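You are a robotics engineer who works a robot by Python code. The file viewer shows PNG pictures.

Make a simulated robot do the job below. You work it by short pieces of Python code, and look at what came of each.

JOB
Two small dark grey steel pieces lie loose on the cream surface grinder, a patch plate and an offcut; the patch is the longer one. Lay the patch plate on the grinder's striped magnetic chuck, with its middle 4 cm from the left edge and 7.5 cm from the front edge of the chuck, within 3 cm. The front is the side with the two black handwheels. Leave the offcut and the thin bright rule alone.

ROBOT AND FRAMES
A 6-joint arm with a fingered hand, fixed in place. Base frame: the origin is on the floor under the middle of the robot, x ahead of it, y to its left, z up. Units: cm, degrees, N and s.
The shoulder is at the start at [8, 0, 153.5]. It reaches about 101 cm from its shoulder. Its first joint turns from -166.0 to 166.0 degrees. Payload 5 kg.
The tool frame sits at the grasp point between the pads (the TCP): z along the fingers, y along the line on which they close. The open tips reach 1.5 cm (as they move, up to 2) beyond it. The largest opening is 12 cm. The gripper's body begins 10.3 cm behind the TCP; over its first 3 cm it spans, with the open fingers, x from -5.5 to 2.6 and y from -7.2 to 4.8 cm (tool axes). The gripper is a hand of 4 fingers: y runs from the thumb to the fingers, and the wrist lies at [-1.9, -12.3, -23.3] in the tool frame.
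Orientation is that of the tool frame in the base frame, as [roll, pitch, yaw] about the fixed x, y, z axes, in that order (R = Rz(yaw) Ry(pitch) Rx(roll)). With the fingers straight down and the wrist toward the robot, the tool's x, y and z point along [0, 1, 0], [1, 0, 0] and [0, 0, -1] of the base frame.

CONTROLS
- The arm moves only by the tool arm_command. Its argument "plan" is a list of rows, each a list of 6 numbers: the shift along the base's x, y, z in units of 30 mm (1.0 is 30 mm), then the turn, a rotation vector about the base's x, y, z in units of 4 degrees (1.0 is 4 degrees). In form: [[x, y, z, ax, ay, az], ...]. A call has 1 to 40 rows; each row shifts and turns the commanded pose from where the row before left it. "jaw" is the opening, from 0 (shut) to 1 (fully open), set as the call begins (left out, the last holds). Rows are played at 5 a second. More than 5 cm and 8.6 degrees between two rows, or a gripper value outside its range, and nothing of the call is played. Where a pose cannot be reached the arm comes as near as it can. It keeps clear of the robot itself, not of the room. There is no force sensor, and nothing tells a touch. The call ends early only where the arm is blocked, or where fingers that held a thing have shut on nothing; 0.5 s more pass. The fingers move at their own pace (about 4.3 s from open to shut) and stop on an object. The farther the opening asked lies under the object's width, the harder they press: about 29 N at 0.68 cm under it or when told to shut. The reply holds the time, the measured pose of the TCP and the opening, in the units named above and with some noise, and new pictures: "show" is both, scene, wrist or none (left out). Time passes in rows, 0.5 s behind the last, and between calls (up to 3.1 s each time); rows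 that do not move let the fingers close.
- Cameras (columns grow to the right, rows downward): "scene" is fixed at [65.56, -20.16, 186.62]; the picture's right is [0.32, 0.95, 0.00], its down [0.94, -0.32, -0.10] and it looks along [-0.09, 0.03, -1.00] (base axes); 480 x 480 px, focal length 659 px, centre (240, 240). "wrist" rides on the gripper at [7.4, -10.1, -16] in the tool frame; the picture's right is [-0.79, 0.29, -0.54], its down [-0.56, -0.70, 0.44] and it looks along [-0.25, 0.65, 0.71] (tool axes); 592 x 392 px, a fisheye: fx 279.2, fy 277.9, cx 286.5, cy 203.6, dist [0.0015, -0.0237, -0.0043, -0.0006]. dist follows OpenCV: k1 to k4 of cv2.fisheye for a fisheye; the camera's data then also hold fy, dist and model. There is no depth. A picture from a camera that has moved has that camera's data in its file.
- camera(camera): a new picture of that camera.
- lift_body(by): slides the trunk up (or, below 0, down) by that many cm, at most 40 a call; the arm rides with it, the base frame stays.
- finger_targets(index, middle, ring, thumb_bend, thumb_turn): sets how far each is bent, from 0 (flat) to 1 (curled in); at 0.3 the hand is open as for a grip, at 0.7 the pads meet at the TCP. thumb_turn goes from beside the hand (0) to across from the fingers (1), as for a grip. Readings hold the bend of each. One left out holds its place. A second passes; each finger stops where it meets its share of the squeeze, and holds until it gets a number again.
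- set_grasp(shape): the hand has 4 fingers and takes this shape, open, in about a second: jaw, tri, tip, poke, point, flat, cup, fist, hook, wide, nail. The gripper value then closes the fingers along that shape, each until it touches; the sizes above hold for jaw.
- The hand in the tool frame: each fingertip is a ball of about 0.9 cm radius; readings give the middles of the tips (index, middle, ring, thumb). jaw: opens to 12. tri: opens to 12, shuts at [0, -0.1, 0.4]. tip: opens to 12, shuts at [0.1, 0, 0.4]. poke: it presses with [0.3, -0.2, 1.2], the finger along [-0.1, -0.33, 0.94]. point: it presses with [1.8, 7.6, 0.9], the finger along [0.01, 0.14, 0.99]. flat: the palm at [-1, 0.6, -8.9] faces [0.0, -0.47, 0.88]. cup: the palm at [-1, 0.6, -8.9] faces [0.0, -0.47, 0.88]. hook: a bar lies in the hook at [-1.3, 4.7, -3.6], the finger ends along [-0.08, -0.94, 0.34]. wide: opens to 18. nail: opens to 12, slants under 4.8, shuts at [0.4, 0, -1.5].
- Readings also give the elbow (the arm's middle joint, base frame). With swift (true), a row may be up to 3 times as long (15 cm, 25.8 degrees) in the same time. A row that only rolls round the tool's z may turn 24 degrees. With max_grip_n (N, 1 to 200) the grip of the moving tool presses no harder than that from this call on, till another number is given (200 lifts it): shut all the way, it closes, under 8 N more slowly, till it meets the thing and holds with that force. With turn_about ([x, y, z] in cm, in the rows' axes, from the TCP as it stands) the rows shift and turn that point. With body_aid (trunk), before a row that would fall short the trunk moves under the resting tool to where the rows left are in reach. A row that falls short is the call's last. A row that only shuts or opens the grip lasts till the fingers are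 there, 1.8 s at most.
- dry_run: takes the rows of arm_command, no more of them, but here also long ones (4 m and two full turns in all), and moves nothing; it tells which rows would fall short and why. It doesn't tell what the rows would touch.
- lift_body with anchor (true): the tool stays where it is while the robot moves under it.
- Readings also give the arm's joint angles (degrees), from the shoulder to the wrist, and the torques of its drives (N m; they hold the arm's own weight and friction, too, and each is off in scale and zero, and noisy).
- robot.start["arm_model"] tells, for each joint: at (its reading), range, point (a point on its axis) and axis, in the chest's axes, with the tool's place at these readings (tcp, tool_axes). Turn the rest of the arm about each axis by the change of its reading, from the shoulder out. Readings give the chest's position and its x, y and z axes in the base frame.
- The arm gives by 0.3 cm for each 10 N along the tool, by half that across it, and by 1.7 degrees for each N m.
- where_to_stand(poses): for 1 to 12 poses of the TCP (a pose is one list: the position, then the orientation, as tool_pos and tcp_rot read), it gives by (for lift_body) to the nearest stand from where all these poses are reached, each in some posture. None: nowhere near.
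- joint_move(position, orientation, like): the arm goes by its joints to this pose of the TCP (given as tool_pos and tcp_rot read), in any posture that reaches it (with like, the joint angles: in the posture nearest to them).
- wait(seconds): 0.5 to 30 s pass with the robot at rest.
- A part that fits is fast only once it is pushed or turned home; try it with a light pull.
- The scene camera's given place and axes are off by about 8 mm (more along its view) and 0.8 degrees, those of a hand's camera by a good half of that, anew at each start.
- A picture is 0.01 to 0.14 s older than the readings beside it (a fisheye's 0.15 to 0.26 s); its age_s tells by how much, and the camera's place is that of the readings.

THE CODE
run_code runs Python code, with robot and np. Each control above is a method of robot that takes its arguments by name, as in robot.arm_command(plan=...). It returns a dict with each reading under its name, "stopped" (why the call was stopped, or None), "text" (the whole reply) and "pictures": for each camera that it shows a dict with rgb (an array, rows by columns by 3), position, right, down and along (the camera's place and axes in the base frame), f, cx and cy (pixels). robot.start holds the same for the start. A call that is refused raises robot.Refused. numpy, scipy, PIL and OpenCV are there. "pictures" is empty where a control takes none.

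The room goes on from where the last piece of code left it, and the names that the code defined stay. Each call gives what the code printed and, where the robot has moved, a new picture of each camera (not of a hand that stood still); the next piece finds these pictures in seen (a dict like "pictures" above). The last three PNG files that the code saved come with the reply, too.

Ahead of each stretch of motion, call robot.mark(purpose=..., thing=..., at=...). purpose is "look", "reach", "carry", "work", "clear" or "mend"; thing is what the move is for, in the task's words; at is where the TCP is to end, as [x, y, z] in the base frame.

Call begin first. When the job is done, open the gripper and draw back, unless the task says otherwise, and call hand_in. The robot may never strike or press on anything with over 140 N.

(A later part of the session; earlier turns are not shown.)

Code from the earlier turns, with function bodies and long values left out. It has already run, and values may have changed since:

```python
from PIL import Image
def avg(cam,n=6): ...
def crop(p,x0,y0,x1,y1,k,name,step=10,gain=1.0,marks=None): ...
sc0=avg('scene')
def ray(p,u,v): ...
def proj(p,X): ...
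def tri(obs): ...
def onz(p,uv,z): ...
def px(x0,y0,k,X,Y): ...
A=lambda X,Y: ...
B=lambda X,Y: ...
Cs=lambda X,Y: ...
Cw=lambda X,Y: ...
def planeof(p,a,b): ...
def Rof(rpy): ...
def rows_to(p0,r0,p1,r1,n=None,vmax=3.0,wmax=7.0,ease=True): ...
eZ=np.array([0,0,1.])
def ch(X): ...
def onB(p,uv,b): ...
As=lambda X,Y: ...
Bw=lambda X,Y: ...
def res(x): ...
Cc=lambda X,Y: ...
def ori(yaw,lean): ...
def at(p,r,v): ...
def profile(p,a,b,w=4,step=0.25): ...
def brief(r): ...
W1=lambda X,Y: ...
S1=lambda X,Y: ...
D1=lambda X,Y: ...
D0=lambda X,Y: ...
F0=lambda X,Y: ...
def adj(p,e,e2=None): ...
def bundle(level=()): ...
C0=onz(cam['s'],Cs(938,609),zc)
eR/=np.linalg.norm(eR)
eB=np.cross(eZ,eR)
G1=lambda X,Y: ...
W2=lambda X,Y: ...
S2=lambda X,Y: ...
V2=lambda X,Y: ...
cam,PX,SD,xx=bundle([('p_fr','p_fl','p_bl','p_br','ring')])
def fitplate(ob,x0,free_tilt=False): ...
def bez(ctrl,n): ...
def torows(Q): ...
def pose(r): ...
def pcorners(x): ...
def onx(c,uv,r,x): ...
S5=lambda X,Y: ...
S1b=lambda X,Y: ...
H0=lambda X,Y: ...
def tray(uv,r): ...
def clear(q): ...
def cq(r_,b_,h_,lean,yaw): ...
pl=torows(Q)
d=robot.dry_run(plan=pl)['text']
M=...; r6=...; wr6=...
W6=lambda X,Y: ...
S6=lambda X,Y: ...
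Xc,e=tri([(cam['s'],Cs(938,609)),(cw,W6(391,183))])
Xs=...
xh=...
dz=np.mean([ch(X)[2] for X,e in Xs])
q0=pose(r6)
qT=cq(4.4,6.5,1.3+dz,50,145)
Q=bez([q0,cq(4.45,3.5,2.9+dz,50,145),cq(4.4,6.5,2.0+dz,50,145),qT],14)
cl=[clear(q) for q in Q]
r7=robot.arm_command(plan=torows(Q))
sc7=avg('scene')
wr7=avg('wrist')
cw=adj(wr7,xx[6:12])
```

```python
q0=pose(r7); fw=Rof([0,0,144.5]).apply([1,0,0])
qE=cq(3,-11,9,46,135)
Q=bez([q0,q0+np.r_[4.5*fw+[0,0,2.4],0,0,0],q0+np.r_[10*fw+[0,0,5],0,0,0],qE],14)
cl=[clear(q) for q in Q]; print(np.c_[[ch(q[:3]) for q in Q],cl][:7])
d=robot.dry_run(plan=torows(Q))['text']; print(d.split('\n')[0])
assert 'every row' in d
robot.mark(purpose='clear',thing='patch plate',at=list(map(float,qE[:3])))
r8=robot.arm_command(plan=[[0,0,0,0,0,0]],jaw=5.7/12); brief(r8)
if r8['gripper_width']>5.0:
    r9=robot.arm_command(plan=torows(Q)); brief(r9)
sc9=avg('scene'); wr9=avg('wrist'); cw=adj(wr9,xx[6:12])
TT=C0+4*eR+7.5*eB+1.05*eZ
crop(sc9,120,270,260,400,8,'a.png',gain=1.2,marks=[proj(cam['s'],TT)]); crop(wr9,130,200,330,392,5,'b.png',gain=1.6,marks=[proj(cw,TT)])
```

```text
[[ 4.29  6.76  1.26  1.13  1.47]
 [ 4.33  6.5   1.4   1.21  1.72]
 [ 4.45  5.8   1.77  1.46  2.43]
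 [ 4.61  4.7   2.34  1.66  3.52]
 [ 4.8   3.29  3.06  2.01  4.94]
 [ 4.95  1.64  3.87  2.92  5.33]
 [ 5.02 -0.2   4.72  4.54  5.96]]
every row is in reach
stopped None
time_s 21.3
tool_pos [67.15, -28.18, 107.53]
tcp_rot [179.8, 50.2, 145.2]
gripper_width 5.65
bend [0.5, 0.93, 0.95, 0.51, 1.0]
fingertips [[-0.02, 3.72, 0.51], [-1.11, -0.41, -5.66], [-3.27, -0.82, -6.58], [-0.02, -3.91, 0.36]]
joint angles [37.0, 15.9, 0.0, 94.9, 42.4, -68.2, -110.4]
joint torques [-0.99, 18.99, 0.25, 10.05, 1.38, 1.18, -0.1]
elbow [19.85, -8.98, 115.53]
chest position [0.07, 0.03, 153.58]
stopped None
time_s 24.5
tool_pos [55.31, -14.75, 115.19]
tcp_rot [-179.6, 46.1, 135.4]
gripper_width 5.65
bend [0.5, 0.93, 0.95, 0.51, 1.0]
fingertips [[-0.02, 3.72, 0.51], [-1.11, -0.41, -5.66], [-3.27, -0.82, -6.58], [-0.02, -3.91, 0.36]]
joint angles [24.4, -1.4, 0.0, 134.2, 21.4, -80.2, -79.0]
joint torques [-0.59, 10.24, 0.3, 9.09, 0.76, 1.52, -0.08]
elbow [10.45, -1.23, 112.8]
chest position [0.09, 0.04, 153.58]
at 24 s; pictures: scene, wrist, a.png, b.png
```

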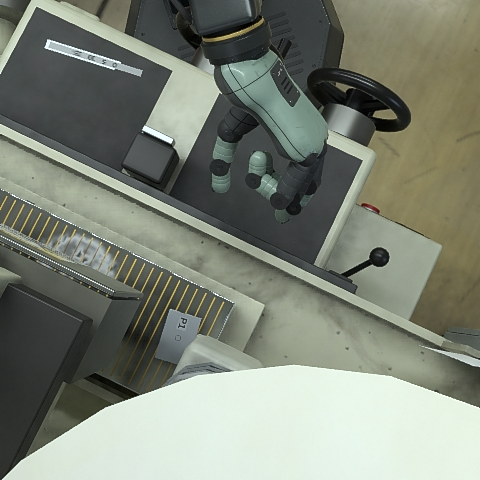

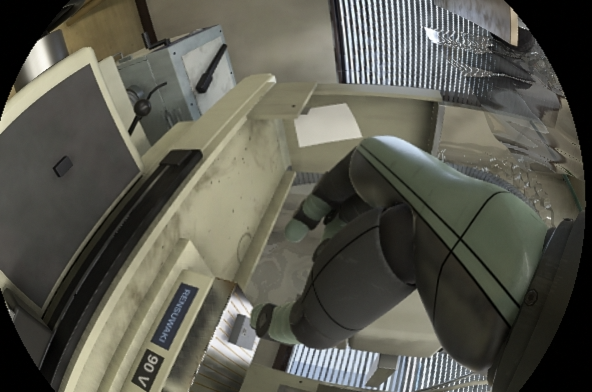

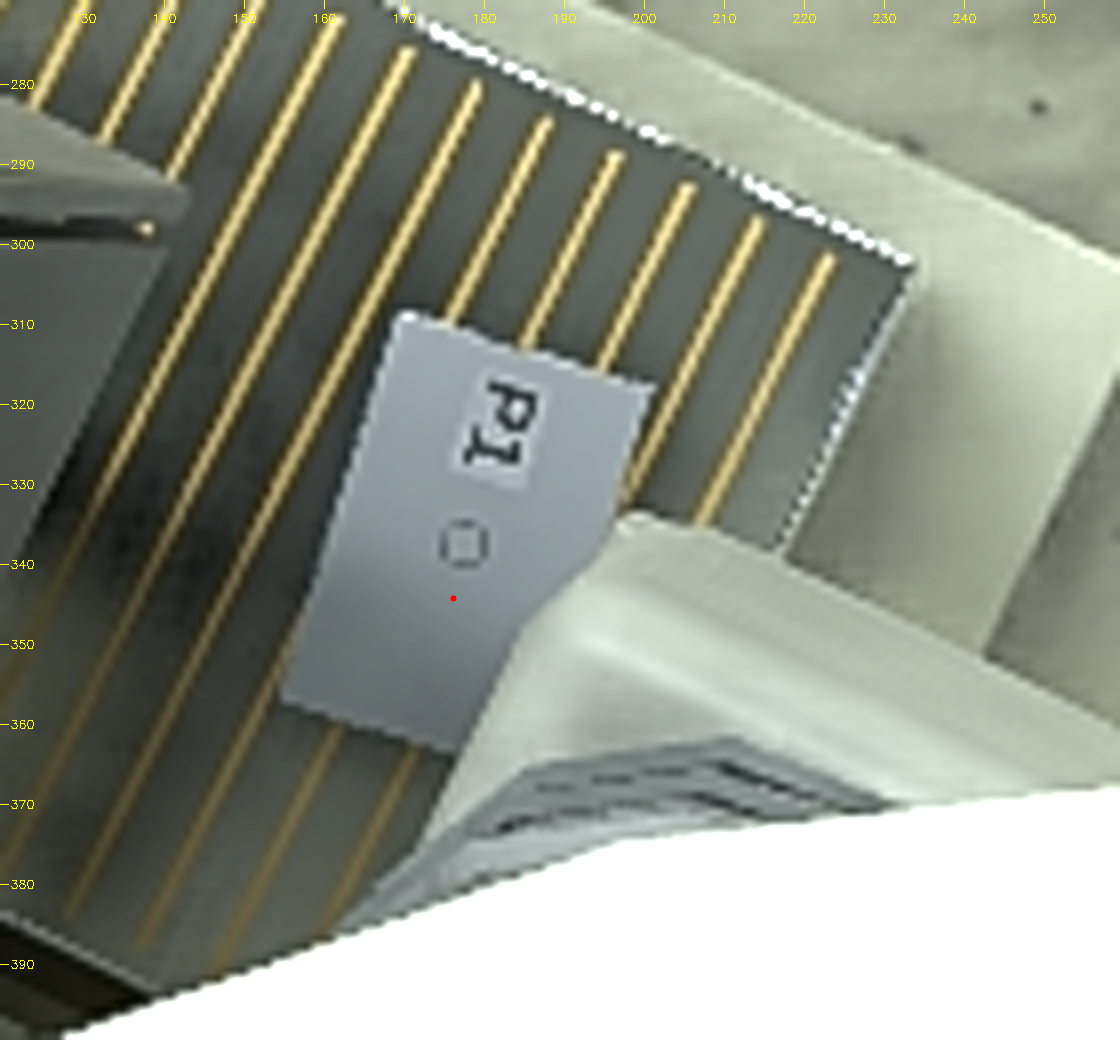

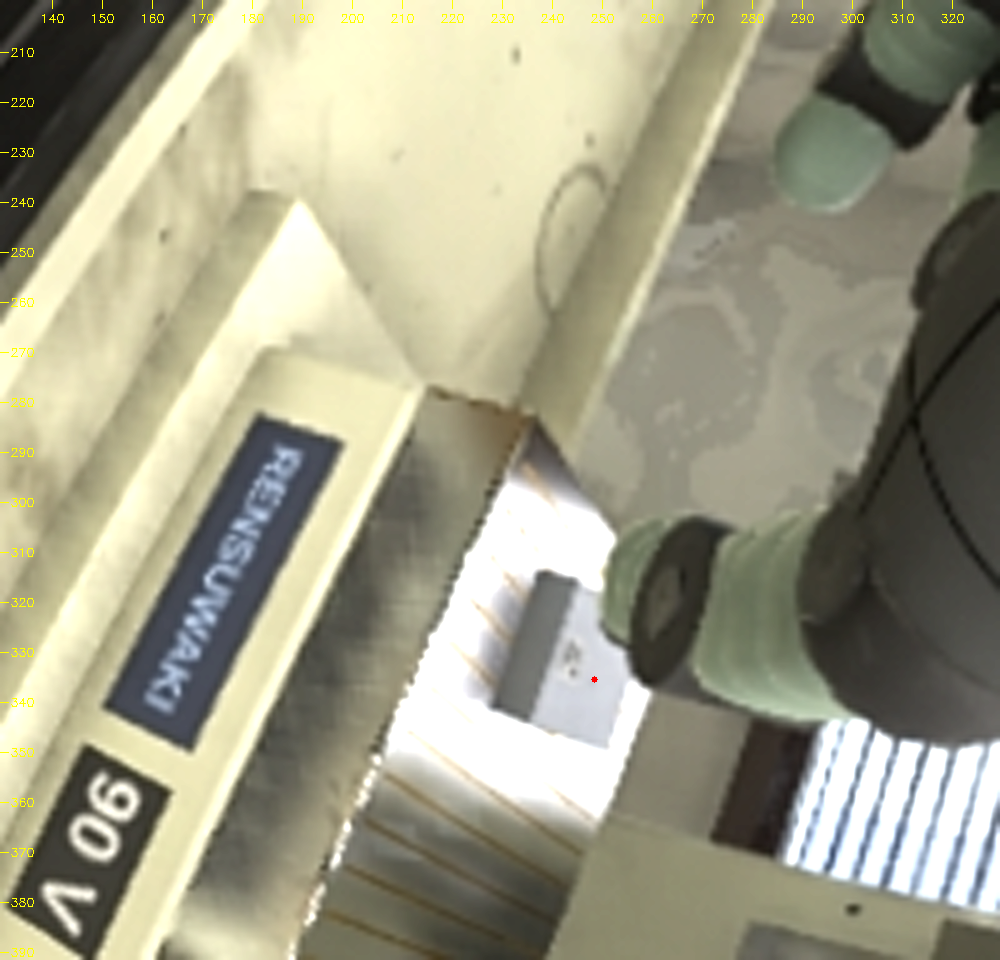

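```python
scF=avg('scene'); S9=lambda X,Y:px(120,270,8,X,Y)
print('middle',ch(onz(cam['s'],S9(465,545),C0[2]+1.04)),ch((onz(cam['s'],S9(657,384),C0[2]+1.04)+onz(cam['s'],S9(280,700),C0[2]+1.04))/2))
Image.fromarray(np.hstack([sc0['rgb'],scF['rgb']])).resize((1920,960),Image.LANCZOS).save('a.png')
```

```text
middle [4.19 6.71 1.04] [4.16 6.64 1.04]
at 24 s; pictures: a.png
```

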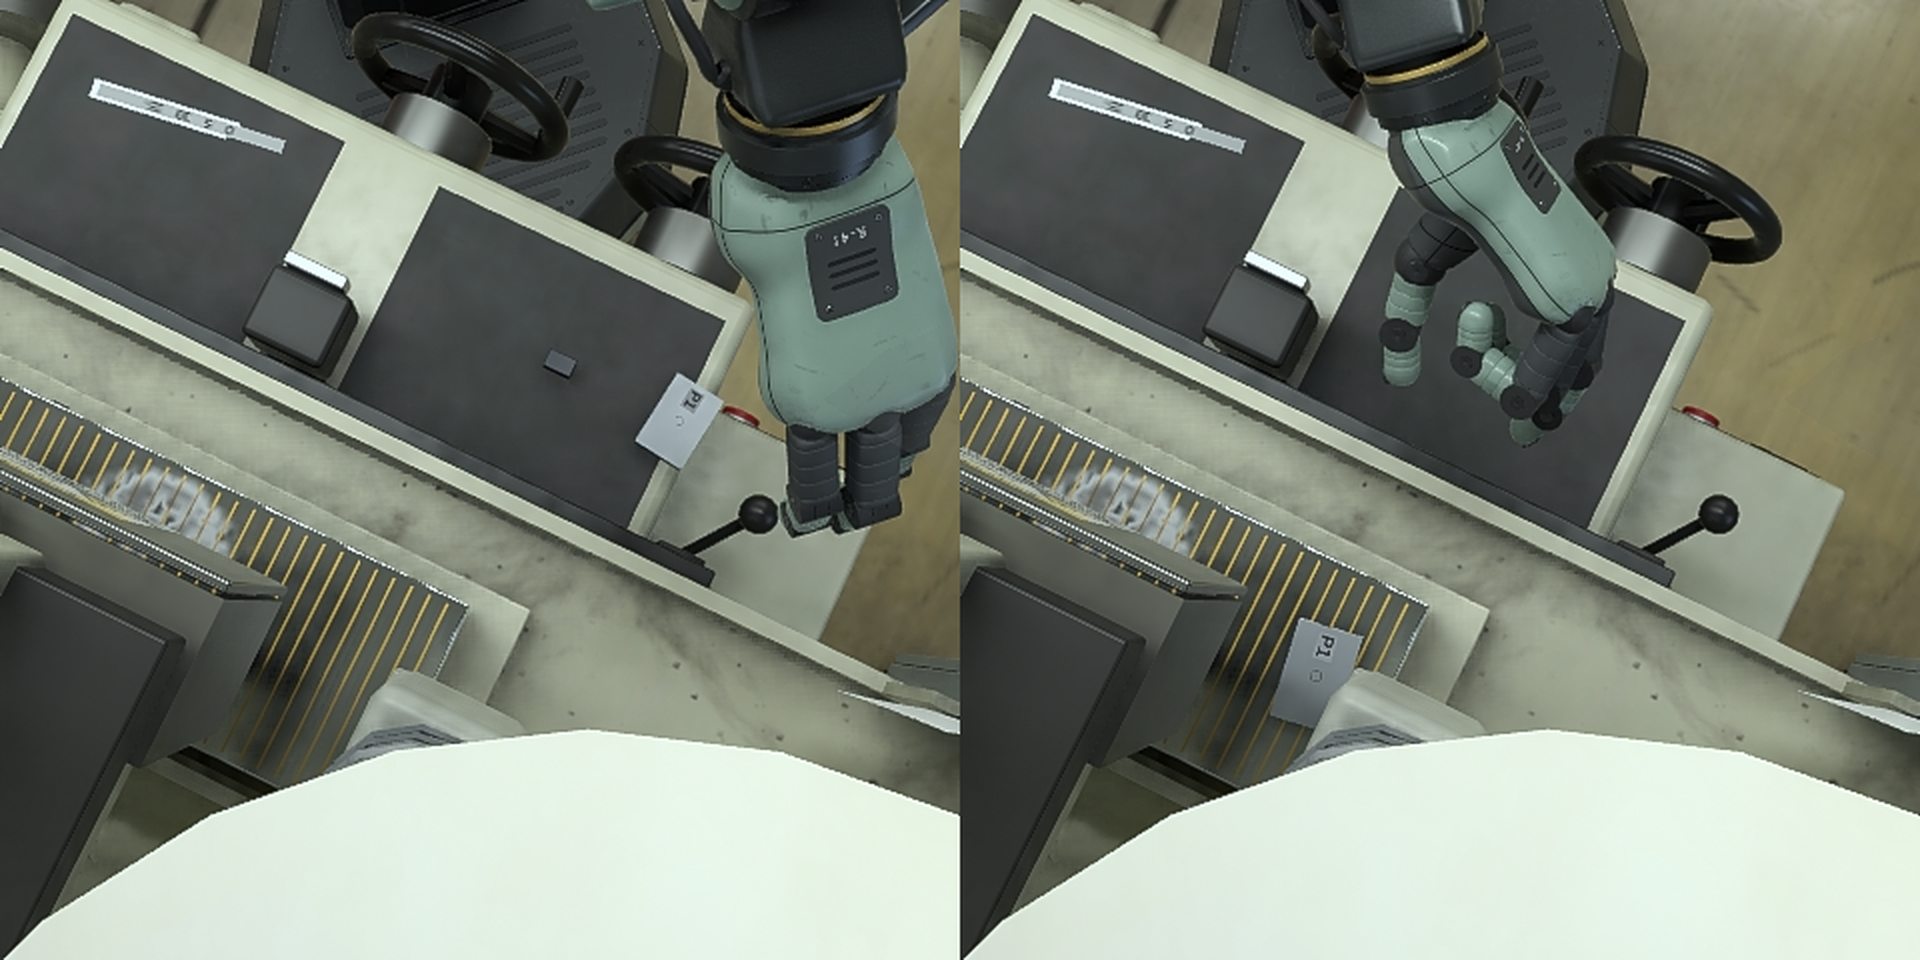

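Request:
hand_in()

```text
Handed in.
```

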